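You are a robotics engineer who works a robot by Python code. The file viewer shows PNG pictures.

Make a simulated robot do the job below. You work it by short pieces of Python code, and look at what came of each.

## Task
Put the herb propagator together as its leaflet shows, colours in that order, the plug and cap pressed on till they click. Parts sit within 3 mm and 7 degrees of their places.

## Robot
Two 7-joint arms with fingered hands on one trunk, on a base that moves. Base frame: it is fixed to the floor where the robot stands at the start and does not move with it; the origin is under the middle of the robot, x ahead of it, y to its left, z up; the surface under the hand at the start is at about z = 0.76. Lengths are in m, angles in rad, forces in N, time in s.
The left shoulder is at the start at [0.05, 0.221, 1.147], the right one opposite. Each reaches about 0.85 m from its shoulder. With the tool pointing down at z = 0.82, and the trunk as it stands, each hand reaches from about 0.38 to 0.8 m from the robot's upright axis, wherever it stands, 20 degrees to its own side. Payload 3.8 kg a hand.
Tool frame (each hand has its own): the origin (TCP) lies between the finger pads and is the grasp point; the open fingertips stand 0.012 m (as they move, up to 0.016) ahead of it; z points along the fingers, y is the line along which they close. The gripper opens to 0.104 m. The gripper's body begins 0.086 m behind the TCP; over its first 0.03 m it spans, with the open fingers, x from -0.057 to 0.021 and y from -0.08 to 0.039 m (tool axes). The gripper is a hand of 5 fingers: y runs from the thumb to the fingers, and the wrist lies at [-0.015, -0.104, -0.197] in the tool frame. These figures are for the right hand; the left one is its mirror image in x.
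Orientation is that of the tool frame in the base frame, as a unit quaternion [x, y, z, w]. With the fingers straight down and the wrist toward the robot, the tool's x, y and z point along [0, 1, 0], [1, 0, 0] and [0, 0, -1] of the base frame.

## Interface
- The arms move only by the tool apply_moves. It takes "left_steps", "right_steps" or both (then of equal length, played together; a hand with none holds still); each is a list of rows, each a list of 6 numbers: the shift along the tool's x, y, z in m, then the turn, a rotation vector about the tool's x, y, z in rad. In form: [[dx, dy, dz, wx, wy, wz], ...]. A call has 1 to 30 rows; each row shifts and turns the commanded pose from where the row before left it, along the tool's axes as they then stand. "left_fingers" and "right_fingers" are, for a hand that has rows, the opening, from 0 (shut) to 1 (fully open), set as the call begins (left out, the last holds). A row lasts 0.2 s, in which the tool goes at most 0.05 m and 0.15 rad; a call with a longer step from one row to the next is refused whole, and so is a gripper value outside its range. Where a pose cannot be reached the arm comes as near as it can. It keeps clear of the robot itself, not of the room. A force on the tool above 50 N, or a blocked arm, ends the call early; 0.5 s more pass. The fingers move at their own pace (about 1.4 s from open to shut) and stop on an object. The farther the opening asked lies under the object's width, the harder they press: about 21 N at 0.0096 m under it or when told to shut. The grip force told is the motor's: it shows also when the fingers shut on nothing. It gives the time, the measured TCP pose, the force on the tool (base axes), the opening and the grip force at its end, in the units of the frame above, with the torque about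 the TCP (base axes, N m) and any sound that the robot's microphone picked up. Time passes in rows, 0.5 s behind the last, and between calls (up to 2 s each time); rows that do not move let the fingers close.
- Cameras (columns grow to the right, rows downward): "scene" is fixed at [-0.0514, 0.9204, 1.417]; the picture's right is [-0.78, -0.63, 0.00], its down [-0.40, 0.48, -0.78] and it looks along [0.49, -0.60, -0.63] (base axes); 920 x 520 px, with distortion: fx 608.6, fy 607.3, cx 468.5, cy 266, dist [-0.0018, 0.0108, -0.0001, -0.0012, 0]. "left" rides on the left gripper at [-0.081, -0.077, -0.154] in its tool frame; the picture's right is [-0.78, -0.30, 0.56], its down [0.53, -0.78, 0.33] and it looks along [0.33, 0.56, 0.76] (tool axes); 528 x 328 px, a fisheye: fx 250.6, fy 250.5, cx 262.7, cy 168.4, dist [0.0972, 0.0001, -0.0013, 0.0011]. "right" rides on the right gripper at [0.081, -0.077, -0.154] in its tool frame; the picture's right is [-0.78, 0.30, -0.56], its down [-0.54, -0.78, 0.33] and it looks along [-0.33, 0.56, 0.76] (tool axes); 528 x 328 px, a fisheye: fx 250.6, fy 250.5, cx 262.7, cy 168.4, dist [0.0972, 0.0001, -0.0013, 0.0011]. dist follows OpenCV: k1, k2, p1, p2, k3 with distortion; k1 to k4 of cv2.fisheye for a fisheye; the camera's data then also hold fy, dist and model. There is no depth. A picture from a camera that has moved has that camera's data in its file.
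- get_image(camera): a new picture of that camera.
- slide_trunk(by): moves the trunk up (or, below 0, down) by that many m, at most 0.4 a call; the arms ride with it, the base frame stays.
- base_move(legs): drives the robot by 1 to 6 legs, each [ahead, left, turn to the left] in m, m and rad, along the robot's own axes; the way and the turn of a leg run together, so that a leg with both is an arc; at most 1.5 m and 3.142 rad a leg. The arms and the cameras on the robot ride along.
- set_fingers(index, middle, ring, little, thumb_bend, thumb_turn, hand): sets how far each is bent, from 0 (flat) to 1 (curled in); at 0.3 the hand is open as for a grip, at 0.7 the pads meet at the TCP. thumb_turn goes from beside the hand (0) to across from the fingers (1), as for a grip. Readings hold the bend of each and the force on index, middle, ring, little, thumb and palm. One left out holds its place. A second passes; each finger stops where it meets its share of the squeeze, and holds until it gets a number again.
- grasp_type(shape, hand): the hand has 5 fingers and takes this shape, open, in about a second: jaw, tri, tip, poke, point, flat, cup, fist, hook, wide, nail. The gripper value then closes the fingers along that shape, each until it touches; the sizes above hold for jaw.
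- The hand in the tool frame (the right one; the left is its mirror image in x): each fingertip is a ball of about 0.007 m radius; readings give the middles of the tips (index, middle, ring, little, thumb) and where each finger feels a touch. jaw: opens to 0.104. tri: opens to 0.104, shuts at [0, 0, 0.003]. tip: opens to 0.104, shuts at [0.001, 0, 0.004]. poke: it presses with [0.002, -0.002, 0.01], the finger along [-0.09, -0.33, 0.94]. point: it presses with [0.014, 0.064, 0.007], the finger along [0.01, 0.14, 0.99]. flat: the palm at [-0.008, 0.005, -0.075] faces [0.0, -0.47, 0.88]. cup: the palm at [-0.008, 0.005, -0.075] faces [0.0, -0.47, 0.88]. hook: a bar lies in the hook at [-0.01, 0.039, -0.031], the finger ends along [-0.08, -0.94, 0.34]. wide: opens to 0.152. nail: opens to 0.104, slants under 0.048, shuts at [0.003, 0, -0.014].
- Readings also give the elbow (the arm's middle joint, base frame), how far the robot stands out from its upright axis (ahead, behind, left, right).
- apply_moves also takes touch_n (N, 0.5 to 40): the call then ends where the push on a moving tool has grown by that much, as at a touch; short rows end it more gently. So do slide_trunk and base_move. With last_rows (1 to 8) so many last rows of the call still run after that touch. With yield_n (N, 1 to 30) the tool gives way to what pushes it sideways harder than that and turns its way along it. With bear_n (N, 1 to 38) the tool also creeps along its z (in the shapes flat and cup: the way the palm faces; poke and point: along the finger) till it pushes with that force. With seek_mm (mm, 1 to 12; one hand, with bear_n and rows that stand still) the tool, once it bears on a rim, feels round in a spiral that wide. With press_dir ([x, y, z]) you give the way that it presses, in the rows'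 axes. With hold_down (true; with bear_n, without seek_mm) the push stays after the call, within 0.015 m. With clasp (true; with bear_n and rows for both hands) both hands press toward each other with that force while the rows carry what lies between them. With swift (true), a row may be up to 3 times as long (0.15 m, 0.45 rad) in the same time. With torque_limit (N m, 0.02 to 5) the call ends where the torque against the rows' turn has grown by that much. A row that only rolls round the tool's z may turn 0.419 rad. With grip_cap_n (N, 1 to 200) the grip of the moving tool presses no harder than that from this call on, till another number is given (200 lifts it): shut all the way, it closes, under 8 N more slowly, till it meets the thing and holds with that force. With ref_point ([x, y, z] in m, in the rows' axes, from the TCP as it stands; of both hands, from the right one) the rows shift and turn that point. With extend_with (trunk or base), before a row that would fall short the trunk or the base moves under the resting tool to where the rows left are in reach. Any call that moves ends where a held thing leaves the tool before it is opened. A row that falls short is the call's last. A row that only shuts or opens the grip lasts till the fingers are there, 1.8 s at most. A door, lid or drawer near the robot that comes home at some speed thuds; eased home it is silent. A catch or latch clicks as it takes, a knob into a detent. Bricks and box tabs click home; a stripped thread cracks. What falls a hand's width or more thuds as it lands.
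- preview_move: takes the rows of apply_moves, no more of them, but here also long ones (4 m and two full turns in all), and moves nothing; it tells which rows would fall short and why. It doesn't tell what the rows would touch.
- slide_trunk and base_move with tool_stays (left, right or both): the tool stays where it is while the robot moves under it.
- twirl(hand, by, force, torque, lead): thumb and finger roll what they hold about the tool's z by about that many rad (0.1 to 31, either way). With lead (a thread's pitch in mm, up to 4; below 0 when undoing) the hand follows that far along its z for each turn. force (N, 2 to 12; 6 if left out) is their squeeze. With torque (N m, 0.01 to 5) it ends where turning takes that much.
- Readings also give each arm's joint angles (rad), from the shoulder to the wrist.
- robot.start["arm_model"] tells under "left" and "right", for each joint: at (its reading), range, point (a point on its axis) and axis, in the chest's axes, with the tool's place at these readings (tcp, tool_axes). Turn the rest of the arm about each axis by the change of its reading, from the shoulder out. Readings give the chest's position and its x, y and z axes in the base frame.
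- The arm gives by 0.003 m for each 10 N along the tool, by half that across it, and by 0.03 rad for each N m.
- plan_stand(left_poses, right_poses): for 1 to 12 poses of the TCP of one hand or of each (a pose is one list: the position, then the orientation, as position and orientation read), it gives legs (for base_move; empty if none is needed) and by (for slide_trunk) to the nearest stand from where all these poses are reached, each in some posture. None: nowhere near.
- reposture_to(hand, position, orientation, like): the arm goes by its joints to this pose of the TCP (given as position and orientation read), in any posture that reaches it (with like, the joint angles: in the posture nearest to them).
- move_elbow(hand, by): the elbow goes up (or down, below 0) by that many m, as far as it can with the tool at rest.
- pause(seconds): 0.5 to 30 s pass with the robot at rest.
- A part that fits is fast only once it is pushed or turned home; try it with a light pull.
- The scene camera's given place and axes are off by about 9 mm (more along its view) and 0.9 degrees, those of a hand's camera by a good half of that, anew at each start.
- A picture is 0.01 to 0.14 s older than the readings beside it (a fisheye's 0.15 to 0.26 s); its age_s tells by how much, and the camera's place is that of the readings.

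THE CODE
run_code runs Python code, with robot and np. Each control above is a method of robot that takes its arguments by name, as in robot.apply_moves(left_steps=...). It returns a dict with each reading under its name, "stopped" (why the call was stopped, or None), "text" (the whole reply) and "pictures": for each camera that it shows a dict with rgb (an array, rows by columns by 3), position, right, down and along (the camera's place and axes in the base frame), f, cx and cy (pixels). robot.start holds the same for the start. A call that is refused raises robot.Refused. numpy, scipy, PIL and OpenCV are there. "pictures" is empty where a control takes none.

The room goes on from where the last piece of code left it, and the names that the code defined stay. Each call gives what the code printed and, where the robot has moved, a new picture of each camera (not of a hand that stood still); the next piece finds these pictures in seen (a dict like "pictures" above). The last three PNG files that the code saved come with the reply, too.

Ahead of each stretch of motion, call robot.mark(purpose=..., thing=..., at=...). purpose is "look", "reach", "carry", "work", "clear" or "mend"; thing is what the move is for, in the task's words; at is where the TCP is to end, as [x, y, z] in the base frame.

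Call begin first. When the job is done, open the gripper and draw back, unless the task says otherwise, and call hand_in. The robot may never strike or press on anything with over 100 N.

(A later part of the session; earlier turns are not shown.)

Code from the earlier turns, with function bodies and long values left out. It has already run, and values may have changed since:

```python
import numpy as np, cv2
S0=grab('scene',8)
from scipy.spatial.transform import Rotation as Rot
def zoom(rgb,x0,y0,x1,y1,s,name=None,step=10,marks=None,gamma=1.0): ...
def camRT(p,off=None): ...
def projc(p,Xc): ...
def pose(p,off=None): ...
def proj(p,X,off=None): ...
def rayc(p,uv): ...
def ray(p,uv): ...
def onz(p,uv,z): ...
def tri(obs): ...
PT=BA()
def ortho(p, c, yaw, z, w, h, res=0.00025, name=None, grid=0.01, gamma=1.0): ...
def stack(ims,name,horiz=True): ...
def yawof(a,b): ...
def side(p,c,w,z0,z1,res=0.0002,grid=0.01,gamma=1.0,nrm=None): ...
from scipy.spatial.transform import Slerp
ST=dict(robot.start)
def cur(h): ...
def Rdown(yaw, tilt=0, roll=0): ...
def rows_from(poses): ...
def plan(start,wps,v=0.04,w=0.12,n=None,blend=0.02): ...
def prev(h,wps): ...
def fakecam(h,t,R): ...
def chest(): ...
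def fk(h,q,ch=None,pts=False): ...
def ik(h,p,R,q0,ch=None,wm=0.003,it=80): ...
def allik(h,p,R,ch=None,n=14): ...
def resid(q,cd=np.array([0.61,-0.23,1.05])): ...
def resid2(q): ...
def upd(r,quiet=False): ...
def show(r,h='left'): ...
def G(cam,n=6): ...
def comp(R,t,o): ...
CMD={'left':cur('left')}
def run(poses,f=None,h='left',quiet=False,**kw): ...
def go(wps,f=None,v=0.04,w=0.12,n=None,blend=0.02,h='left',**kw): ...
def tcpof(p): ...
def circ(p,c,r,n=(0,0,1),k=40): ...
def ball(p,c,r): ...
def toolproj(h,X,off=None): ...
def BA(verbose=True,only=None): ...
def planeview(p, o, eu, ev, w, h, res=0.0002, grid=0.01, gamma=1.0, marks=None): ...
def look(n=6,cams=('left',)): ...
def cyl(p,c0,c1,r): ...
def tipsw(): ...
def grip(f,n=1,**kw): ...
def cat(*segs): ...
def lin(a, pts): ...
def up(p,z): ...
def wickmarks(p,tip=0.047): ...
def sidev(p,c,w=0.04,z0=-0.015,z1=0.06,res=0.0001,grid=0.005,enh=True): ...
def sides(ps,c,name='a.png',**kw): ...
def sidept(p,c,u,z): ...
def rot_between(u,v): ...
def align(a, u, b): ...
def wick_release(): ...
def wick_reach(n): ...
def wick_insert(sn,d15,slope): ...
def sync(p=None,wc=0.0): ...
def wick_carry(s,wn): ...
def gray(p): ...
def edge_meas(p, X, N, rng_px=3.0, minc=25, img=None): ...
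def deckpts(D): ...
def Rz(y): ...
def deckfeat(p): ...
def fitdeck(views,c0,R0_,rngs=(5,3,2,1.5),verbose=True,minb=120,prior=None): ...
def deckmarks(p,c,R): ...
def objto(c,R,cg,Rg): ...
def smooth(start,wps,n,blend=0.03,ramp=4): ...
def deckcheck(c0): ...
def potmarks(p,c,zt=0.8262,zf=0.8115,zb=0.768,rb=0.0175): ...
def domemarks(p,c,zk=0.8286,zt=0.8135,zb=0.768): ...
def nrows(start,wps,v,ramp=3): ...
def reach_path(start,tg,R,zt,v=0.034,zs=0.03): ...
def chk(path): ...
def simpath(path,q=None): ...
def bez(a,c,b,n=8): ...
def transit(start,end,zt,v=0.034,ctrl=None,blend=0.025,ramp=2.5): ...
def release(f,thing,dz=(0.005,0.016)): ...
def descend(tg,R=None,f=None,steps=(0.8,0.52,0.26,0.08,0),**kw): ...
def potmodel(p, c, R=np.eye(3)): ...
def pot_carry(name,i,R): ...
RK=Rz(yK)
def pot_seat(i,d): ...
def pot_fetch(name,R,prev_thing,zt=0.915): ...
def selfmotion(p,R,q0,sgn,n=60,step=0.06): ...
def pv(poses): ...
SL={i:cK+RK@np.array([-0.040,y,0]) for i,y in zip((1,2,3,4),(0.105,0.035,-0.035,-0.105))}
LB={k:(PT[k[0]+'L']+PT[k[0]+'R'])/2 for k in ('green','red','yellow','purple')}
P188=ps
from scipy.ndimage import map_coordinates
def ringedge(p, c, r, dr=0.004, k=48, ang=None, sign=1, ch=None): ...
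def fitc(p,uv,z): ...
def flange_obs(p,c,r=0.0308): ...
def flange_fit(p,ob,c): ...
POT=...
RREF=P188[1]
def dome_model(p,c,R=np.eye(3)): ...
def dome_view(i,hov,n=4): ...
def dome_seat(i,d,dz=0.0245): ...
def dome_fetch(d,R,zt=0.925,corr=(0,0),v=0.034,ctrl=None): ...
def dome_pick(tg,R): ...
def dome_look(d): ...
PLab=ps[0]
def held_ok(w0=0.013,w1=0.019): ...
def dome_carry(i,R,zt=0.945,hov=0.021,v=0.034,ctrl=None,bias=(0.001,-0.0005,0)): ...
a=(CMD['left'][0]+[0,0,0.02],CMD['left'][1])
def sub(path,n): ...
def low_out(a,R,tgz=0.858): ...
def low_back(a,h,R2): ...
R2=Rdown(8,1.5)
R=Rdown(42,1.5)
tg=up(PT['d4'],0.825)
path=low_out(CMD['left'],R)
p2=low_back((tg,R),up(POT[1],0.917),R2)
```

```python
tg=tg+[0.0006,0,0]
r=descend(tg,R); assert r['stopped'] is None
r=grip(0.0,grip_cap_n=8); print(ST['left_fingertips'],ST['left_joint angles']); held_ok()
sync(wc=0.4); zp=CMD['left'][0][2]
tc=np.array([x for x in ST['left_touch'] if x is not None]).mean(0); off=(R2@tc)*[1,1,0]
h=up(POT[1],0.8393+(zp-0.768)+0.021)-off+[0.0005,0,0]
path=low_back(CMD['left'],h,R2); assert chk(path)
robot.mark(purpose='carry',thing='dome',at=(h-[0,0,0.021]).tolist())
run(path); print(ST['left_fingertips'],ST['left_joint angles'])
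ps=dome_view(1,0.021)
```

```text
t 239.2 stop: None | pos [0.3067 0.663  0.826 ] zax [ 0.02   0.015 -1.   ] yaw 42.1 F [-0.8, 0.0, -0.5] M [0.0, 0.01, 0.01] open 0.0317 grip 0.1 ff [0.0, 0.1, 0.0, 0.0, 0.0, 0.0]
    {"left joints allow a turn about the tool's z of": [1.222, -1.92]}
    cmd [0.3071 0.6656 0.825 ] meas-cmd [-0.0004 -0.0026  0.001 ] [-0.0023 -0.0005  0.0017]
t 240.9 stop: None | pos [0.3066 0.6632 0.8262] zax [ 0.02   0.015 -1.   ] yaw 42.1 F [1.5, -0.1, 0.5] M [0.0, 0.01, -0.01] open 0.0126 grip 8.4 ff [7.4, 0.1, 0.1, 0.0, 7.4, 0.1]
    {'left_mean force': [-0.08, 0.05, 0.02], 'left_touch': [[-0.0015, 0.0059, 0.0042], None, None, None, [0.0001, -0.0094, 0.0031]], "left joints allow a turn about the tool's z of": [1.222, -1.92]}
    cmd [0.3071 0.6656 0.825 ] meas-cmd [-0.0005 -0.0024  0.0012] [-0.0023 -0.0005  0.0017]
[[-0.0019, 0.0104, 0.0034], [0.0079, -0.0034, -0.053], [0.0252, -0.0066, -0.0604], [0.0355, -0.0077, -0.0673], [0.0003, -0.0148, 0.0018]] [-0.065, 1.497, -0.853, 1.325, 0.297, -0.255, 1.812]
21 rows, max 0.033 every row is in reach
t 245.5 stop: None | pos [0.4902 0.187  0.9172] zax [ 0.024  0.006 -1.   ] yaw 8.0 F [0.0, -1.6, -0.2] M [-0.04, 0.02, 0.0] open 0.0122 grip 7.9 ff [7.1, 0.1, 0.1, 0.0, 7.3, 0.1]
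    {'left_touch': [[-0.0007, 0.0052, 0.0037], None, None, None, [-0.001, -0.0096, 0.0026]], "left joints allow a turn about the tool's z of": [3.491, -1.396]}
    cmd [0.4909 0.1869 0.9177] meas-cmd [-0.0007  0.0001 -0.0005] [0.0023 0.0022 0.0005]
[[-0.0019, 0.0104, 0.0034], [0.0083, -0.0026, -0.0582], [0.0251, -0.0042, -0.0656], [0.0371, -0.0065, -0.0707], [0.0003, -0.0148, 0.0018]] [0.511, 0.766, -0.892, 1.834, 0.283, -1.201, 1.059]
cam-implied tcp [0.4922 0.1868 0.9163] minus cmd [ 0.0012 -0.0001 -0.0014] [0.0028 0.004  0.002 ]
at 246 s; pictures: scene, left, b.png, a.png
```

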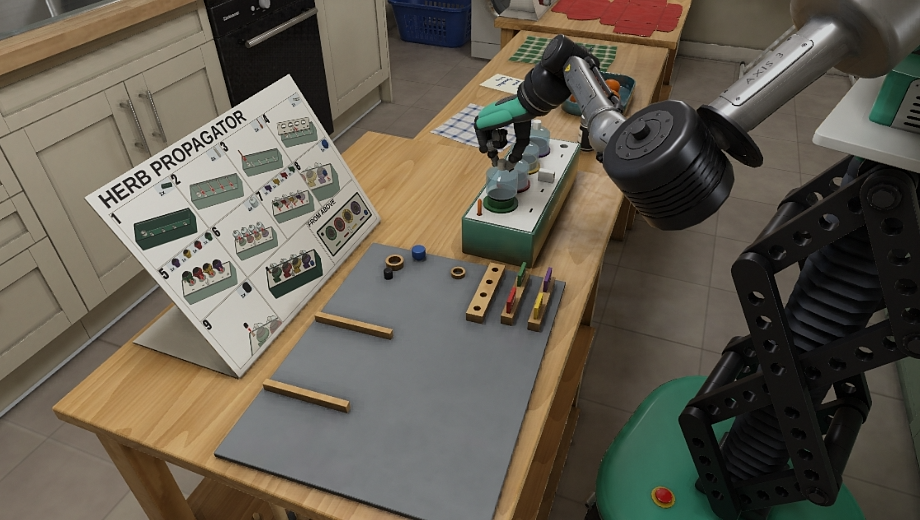

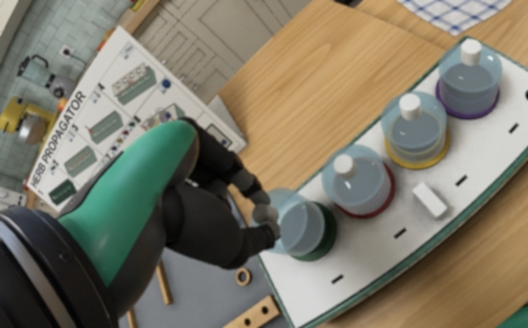

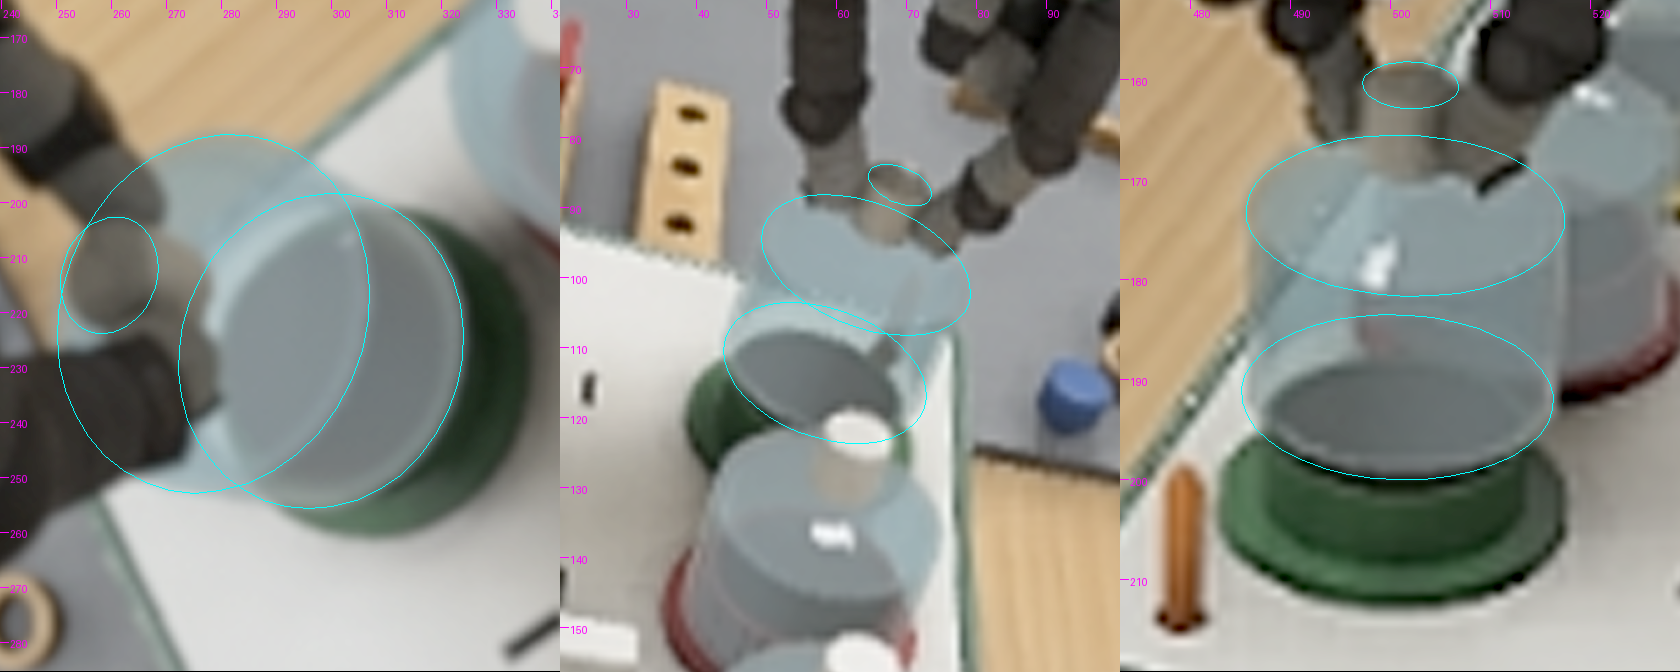

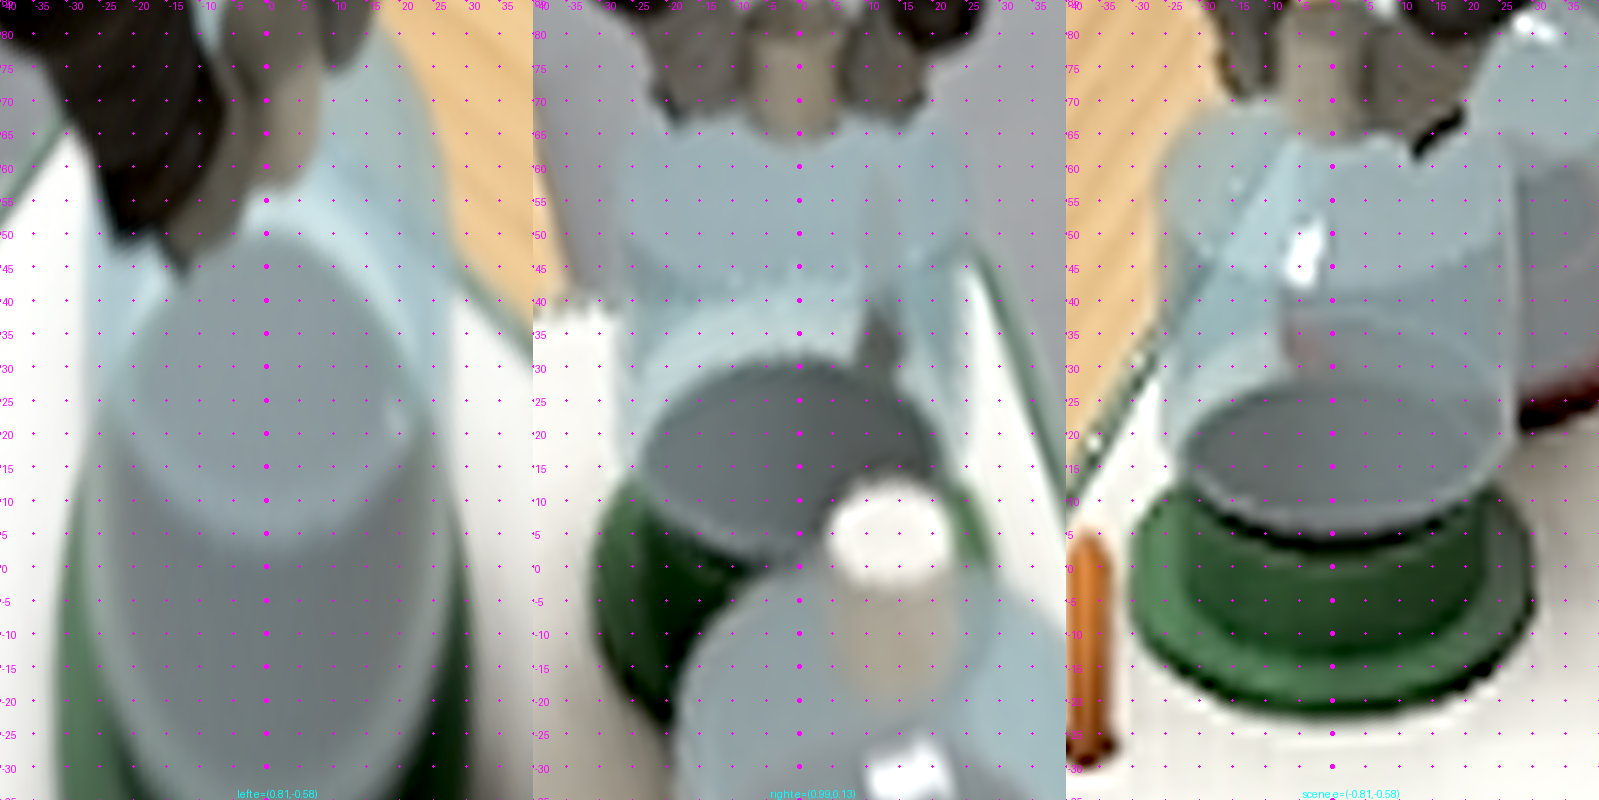

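```python
ps=dome_seat(1,(0.2,0.7),dz=0.0235)
```

```text
t 247.4 stop: None | pos [0.4916 0.1864 0.8941] zax [ 0.025  0.005 -1.   ] yaw 8.0 F [0.0, 0.2, 2.4] M [-0.02, 0.01, -0.02] open 0.0117 grip 8.3 ff [7.8, 0.1, 0.0, 0.1, 7.9, 0.1]
    {'left_touch': [[-0.0019, 0.0055, 0.004], None, None, None, [-0.0022, -0.0099, 0.003]], "left joints allow a turn about the tool's z of": [3.491, -1.571]}
    cmd [0.4911 0.1876 0.8942] meas-cmd [ 0.0005 -0.0012 -0.0001] [0.0009 0.0007 0.0005]
cam-implied tcp [0.491  0.1866 0.8946] minus cmd [-0.0001 -0.001   0.0004] [0.0005 0.002  0.0023]
at 247 s; pictures: scene, left, b.png, a.png
```

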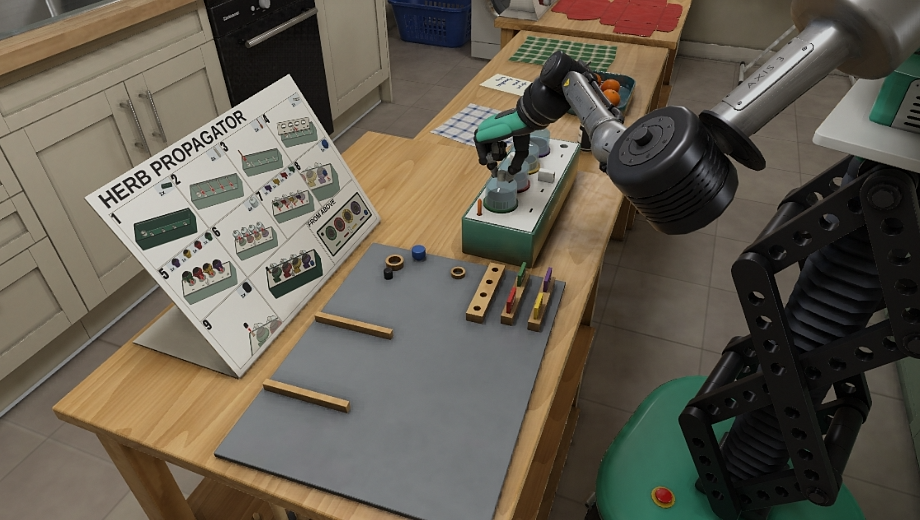

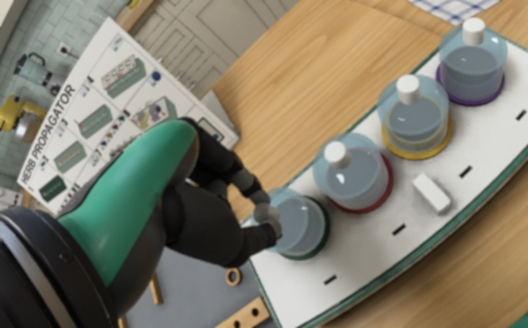

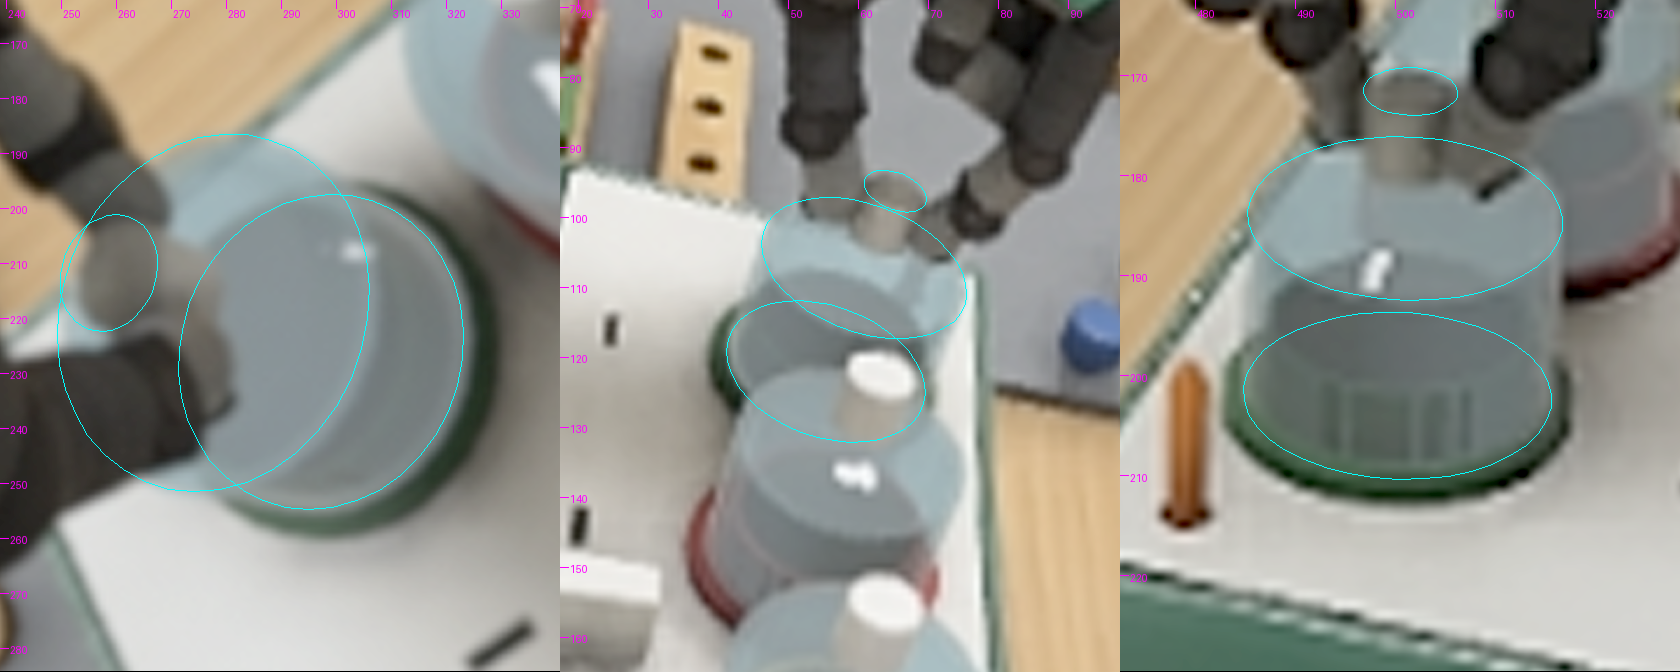

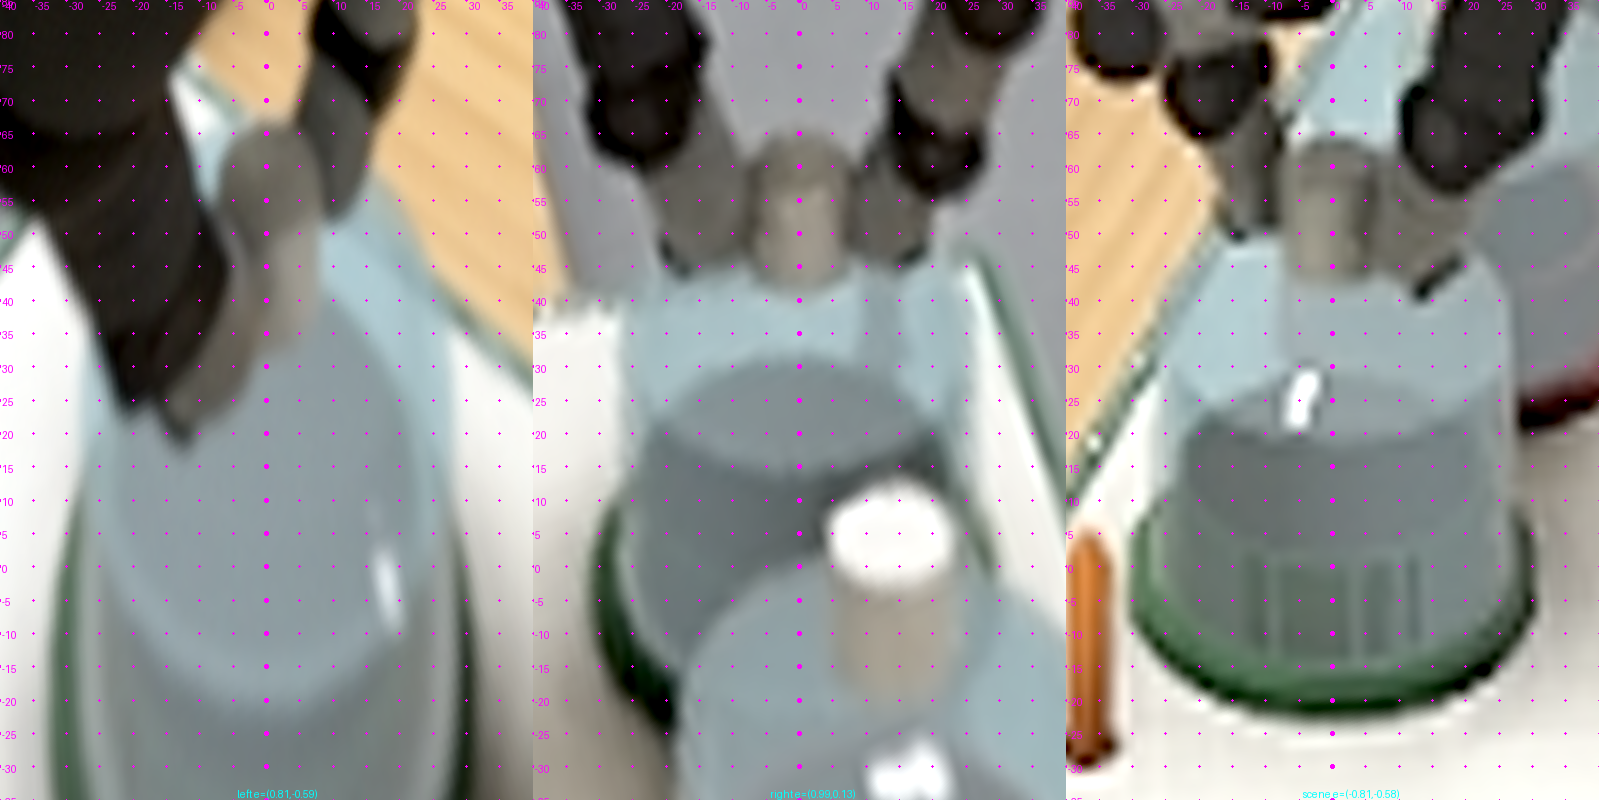

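```python
ps=look(8,('left','right','scene')); P247=ps
print(ST['left_bend'],ST['left_fingertips'])
t,R=tcpof(ps[0])
ims=[]
for p in ps[1:]:
    ims.append(planeview(p,t+R@[0,0.005,-0.03],R[:,1],R[:,2],0.13,0.11,res=0.00016,gamma=0.55))
stack(ims,'a.png')
ims=[]
for p,s in zip(ps,(5,9,9)):
    u=proj(p,t+R@[0,0.01,-0.025]); hw=290/s
    ims.append(zoom(p['rgb'],u[0]-hw,u[1]-hw*1.2,u[0]+hw,u[1]+hw*1.2,s,gamma=0.5,step=5 if s>6 else 10))
stack(ims,'b.png')
```

```text
cam-implied tcp [0.491  0.1866 0.8946] minus cmd [-0.0001 -0.001   0.0004] [0.0005 0.002  0.0023]
[0.67, 1.0, 1.0, 1.0, 0.64, 1.0] [[-0.0019, 0.0104, 0.0034], [0.0083, -0.0026, -0.0582], [0.0251, -0.0042, -0.0656], [0.0371, -0.0065, -0.0707], [-0.0015, -0.0146, 0.0026]]
at 247 s; pictures: a.png, b.png
```

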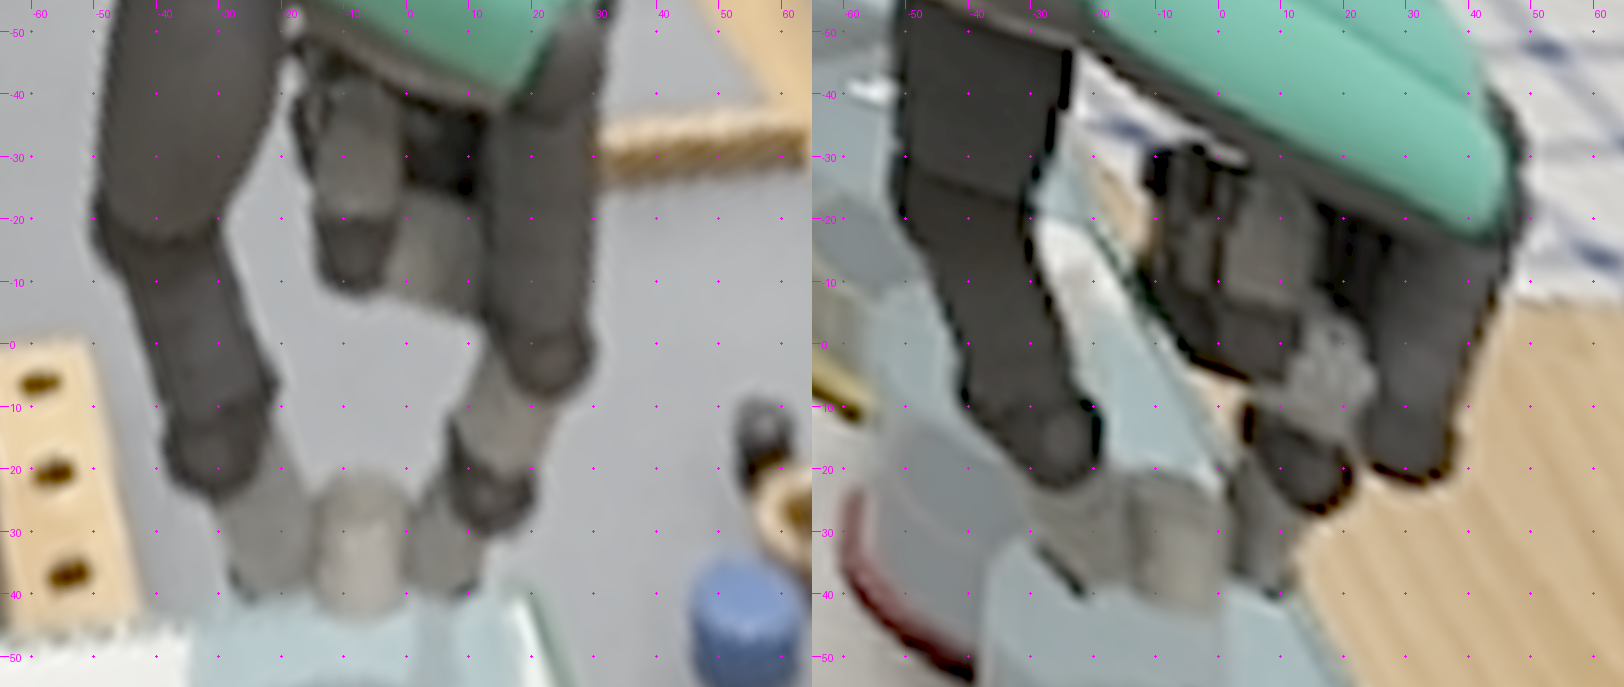

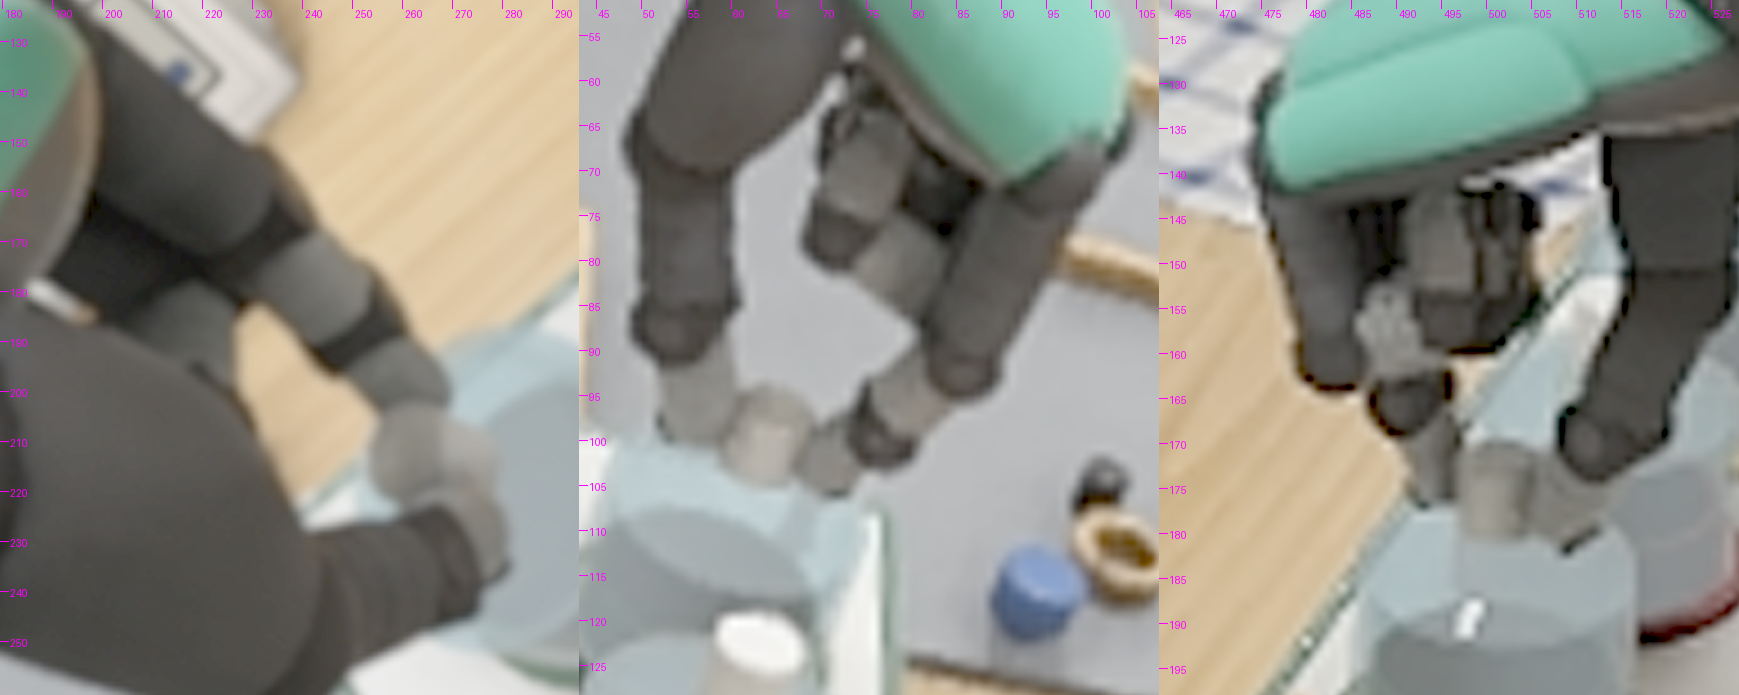

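```python
def slotfit(p,c,ex=None,ey=None,w=0.016,h=0.028,res=0.0001):
    ex=RK[:,0] if ex is None else ex; ey=RK[:,1] if ey is None else ey
    U,V=np.meshgrid(np.arange(-w/2,w/2,res),np.arange(-h/2,h/2,res))
    X=c+U[...,None]*ex+V[...,None]*ey
    uv=proj(p,X.reshape(-1,3)); H,W=p['rgb'].shape[:2]
    if uv[:,0].min()<0 or uv[:,0].max()>W-1 or uv[:,1].min()<0 or uv[:,1].max()>H-1: return None
    g=(p['rgb'].astype(float).mean(2)/255)
    v=map_coordinates(g,[uv[:,1],uv[:,0]],order=3).reshape(U.shape)
    bg=np.median(np.r_[v[0],v[-1],v[:,0],v[:,-1]]); d=np.clip(bg-v-0.25*(bg-v.min()),0,None)
    m=d.sum(); cu,cv=(d*U).sum()/m,(d*V).sum()/m
    half=(v<(bg+v.min())/2); C=np.cov(np.c_[U[half],V[half]].T); ev,evec=np.linalg.eigh(C)
    ang=np.degrees(np.arctan2(-evec[0,1],evec[1,1])); ang=(ang+90)%180-90
    return np.array([cu*1e3,cv*1e3,np.sqrt(12*ev[0])*1e3,np.sqrt(12*ev[1])*1e3,ang,v.min()/bg])
for i in (1,2,3,4):
    for nm,P in (('188',P188),('247',P247)):
        for p in P:
            f=slotfit(p,SL[i])
            if f is not None: print(i,nm,p['cam'],f.round(2))
ims=[]
for k in ('purple','yellow','green','red'):
    e=PT[k[0]+'L']-PT[k[0]+'R']; e/=np.linalg.norm(e); n=np.array([e[1],-e[0],0])
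    print(k,LB[k],np.degrees(np.arctan2(n[1],n[0])))
    ims.append(stack([planeview(PLab,LB[k]-0.003*n-[0,0,0.015],-e,[0,0,-1],0.06,0.06,res=0.00015,gamma=0.7),planeview(PLab,LB[k],-e,-n,0.06,0.04,res=0.00015,gamma=0.7),planeview(S0,LB[k],-e,-n,0.06,0.04,res=0.00015,gamma=0.7)],'a.png',False))
stack(ims,'a.png')
```

```text
1 188 left [-0.09 -0.3   2.95 10.78 -0.5   0.29]
1 188 right [ 0.28 -1.09  3.26 11.33 -3.06  0.15]
1 188 scene [-0.01 -0.41  2.95 11.26  0.06 -0.01]
1 247 left [-1.66 -1.28  2.87 11.31 -0.21  0.18]
1 247 right [-0.57 -1.35  2.88 10.9   3.38  0.15]
1 247 scene [-0.   -0.54  2.96 11.18  0.03 -0.08]
2 188 left [-0.11  0.18  3.23 11.25  0.38  0.28]
2 188 right [ 0.23 -0.86  2.98 11.56  2.21  0.06]
2 188 scene [ 0.01 -0.02  3.11  9.84 -2.34 -0.08]
2 247 left [-1.7  -0.12  2.78 11.04  0.03  0.13]
2 247 right [-0.55 -0.3   3.43 11.44 -0.57  0.07]
2 247 scene [ 0.06  0.15  3.02  9.93 -2.76 -0.05]
3 188 left [-0.21  0.88  3.01 11.29 -0.32  0.31]
3 188 right [ 0.15 -0.18  2.81 11.63  3.11  0.06]
3 188 scene [ -0.33   8.4   11.3   15.51 -75.82   0.17]
3 247 left [-1.6   0.29  2.8  11.25  0.97  0.14]
3 247 right [-0.49  0.27  3.2  11.1  -0.7   0.09]
3 247 scene [ -1.3    8.59  12.33  14.63 -68.54   0.16]
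4 188 left [-0.29  0.86  3.08 10.87  0.59  0.34]
4 188 right [ 0.28  0.23  2.86 11.5  -0.38  0.06]
4 188 scene [ 0.25 -0.61  2.71 10.16  3.24  0.25]
4 247 right [-0.59  0.57  3.19 11.57  0.8   0.01]
4 247 scene [ 0.23 -0.6   2.69 10.12  3.2   0.25]
purple [0.3321 0.2677 0.8103] 20.965032373039712
yellow [0.3079 0.3281 0.8103] 22.19717210616382
green [0.3709 0.2831 0.8103] 21.474477238304132
red [0.3474 0.3435 0.8103] 22.476944806246234
at 247 s; pictures: a.png
```

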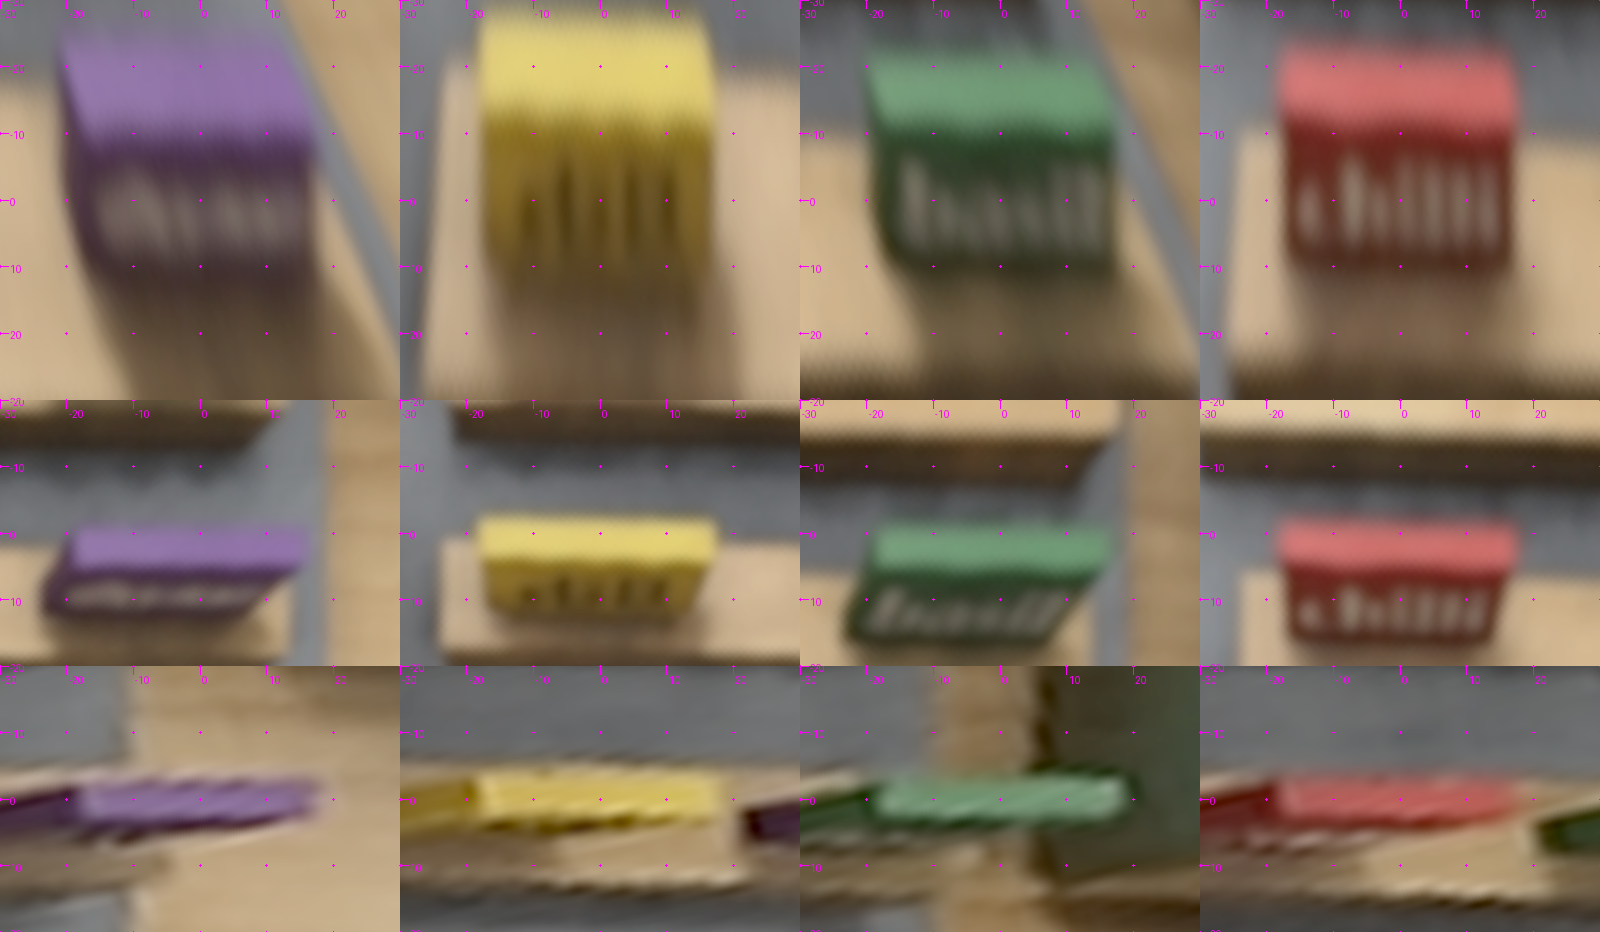

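```python
Rr,tr=RREF['RT']; RREF['RT']=(Rr,tr+RK@np.array([0.0006,0.0002,0]))
release(0.32,'dome',(0.006,0.02)); sync(wc=0.2)
RL=Rdown(21.5,8); PIN=np.array([-0.001,0,0.0035])
def lab_tg(k,corr=(0,0)):
    return up(LB[k]+[corr[0],corr[1],0],0.8048)-RL@PIN
tg=lab_tg('purple',(-0.0006,0))
path=transit(CMD['left'],(up(tg,0.836),RL),0.917,v=0.03,blend=0.03); assert chk(path); simpath(path)
robot.mark(purpose='reach',thing='purple label',at=tg.tolist())
r=run(path,f=0.2); print(ST['left_joint angles'],ST['left_fingertips']); sync(wc=0.3)
eL=Rdown(21.5)[:,0]; nL=Rdown(21.5)[:,1]
def lab_look(k):
    ps=look(5,('left','right','scene')); ims=[]
    for p in (ps[0],ps[2]):
        ims.append(planeview(p,LB[k],-eL,-nL,0.07,0.05,res=0.0001,grid=0.005,gamma=0.7))
    stack(ims,'a.png'); return ps
ps=lab_look('purple')
```

```text
t 249.3 stop: None | pos [0.492  0.187  0.9126] zax [ 0.025  0.005 -1.   ] yaw 8.0 F [-0.5, -0.4, 0.5] M [-0.01, 0.0, 0.03] open 0.0335 grip 0.2 ff [0.1, 0.1, 0.0, 0.0, 0.1, 0.0]
    {"left joints allow a turn about the tool's z of": [3.491, -1.396]}
    cmd [0.4911 0.1876 0.9142] meas-cmd [ 0.0009 -0.0006 -0.0016] [0.0009 0.0007 0.0005]
12 rows, max 0.027 every row is in reach
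max joint step [0.08 0.08 0.03 0.09 0.07 0.04 0.1 ] j4 max 2.31 end [ 0.01  1.1  -0.95  2.11 -0.26 -1.15  1.73]
t 252.2 stop: None | pos [0.3309 0.2682 0.8366] zax [ 0.123  0.056 -0.991] yaw 21.4 F [0.4, -0.2, 0.0] M [0.02, -0.02, -0.03] open 0.0186 grip 0.1 ff [0.0, 0.1, 0.0, 0.1, 0.0, 0.0]
    {"left joints allow a turn about the tool's z of": [1.047, -1.92]}
    cmd [0.3307 0.2685 0.836 ] meas-cmd [ 0.0002 -0.0003  0.0006] [ 0.0055  0.0067 -0.0011]
[0.009, 1.1, -0.942, 2.11, -0.255, -1.157, 1.721] [[-0.0003, 0.017, 0.0039], [0.0091, -0.003, -0.047], [0.0247, -0.0071, -0.0553], [0.036, -0.0083, -0.0624], [0.0001, -0.0173, 0.0027]]
cam-implied tcp [0.3299 0.2685 0.8362] minus cmd [-0.0006  0.0001 -0.0001] [0.0003 0.0027 0.0009]
at 252 s; pictures: scene, left, a.png
```

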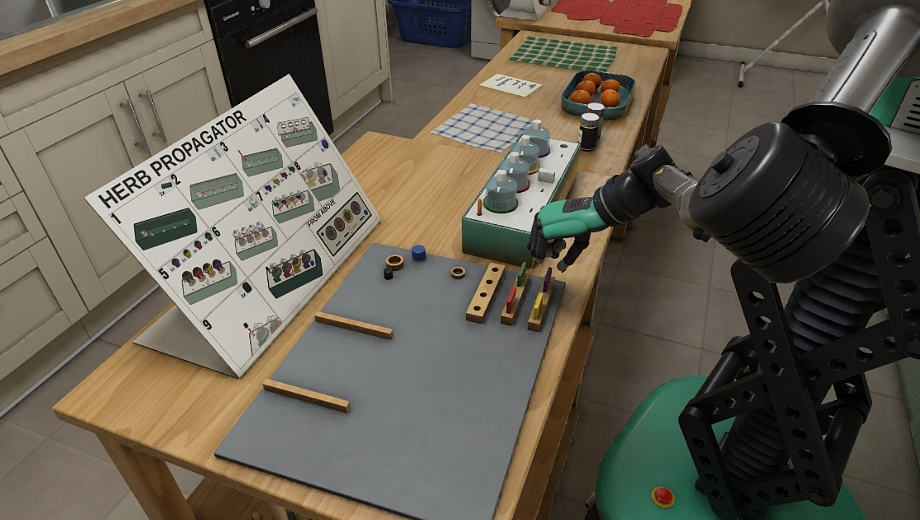

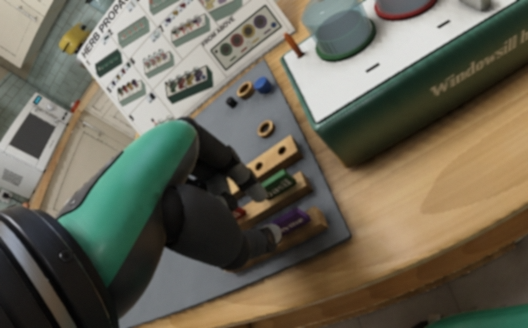

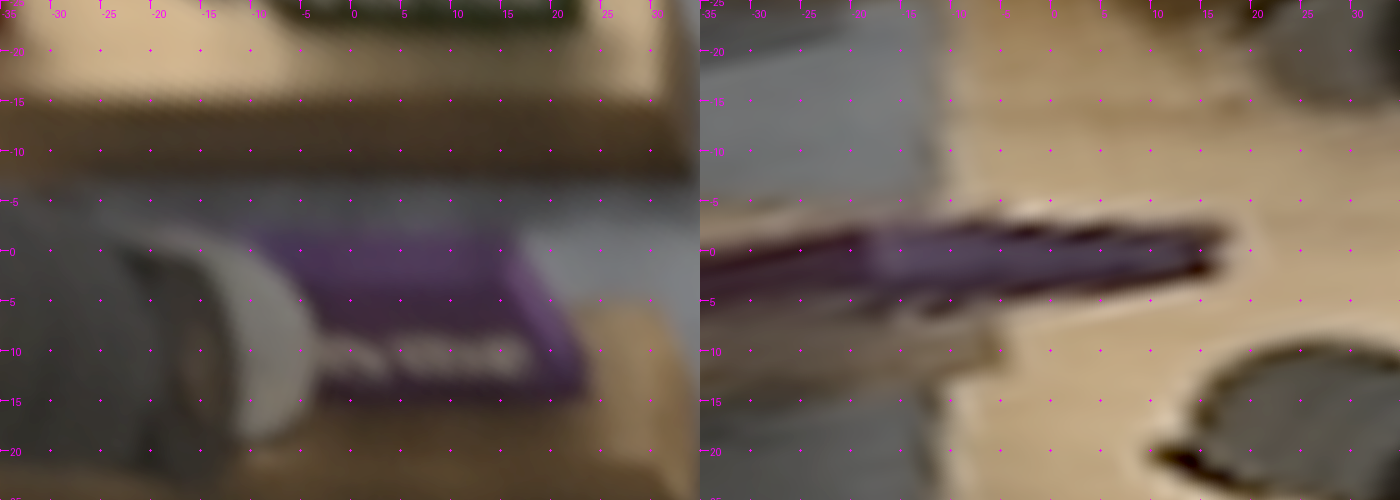

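```python
r=descend(tg,RL); assert r['stopped'] is None
r=grip(0.0,grip_cap_n=10); print(ST['left_fingertips'],ST['left_joint angles'])
ps=look(5,('left','right','scene')); PG=ps
ims=[]
for p,s in ((ps[0],9),(ps[2],13)):
    u=proj(p,LB['purple']-[0,0,0.01]); hw=400/s
    ims.append(zoom(p['rgb'],u[0]-hw,u[1]-hw,u[0]+hw,u[1]+hw,s,gamma=0.55))
stack(ims,'a.png')
```

```text
t 253.6 stop: None | pos [0.3293 0.2697 0.8066] zax [ 0.13   0.046 -0.99 ] yaw 21.6 F [-0.1, -0.5, 0.2] M [-0.02, -0.02, -0.01] open 0.0186 grip 0.0 ff [0.1, 0.0, 0.0, 0.1, 0.0, 0.1]
    {"left joints allow a turn about the tool's z of": [1.222, -2.618]}
    cmd [0.3307 0.2685 0.8083] meas-cmd [-0.0014  0.0012 -0.0017] [-0.0048 -0.001   0.0009]
t 255.1 stop: None | pos [0.3296 0.2699 0.8066] zax [ 0.13   0.046 -0.99 ] yaw 21.6 F [0.1, -0.2, 0.2] M [0.03, -0.02, 0.02] open 0.0027 grip 10.0 ff [9.8, 0.0, 0.0, 0.1, 9.4, 0.1]
    {'left_mean force': [0.2, 0.17, -0.01], 'left_touch': [[-0.0004, 0.0032, 0.004], None, None, None, [-0.0002, -0.0028, 0.003]], "left joints allow a turn about the tool's z of": [1.222, -2.618]}
    cmd [0.3307 0.2685 0.8083] meas-cmd [-0.0011  0.0014 -0.0017] [-0.0048 -0.001   0.0009]
[[-0.0009, 0.0071, 0.0041], [0.0088, -0.0043, -0.0533], [0.0243, -0.0074, -0.0602], [0.036, -0.0078, -0.0662], [0.0012, -0.007, 0.0027]] [-0.005, 1.042, -0.956, 2.012, -0.314, -1.101, 1.751]
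cam-implied tcp [0.3314 0.2687 0.8085] minus cmd [0.0007 0.0002 0.0002] [-0.0035  0.0023 -0.0007]
at 255 s; pictures: scene, left, a.png
```

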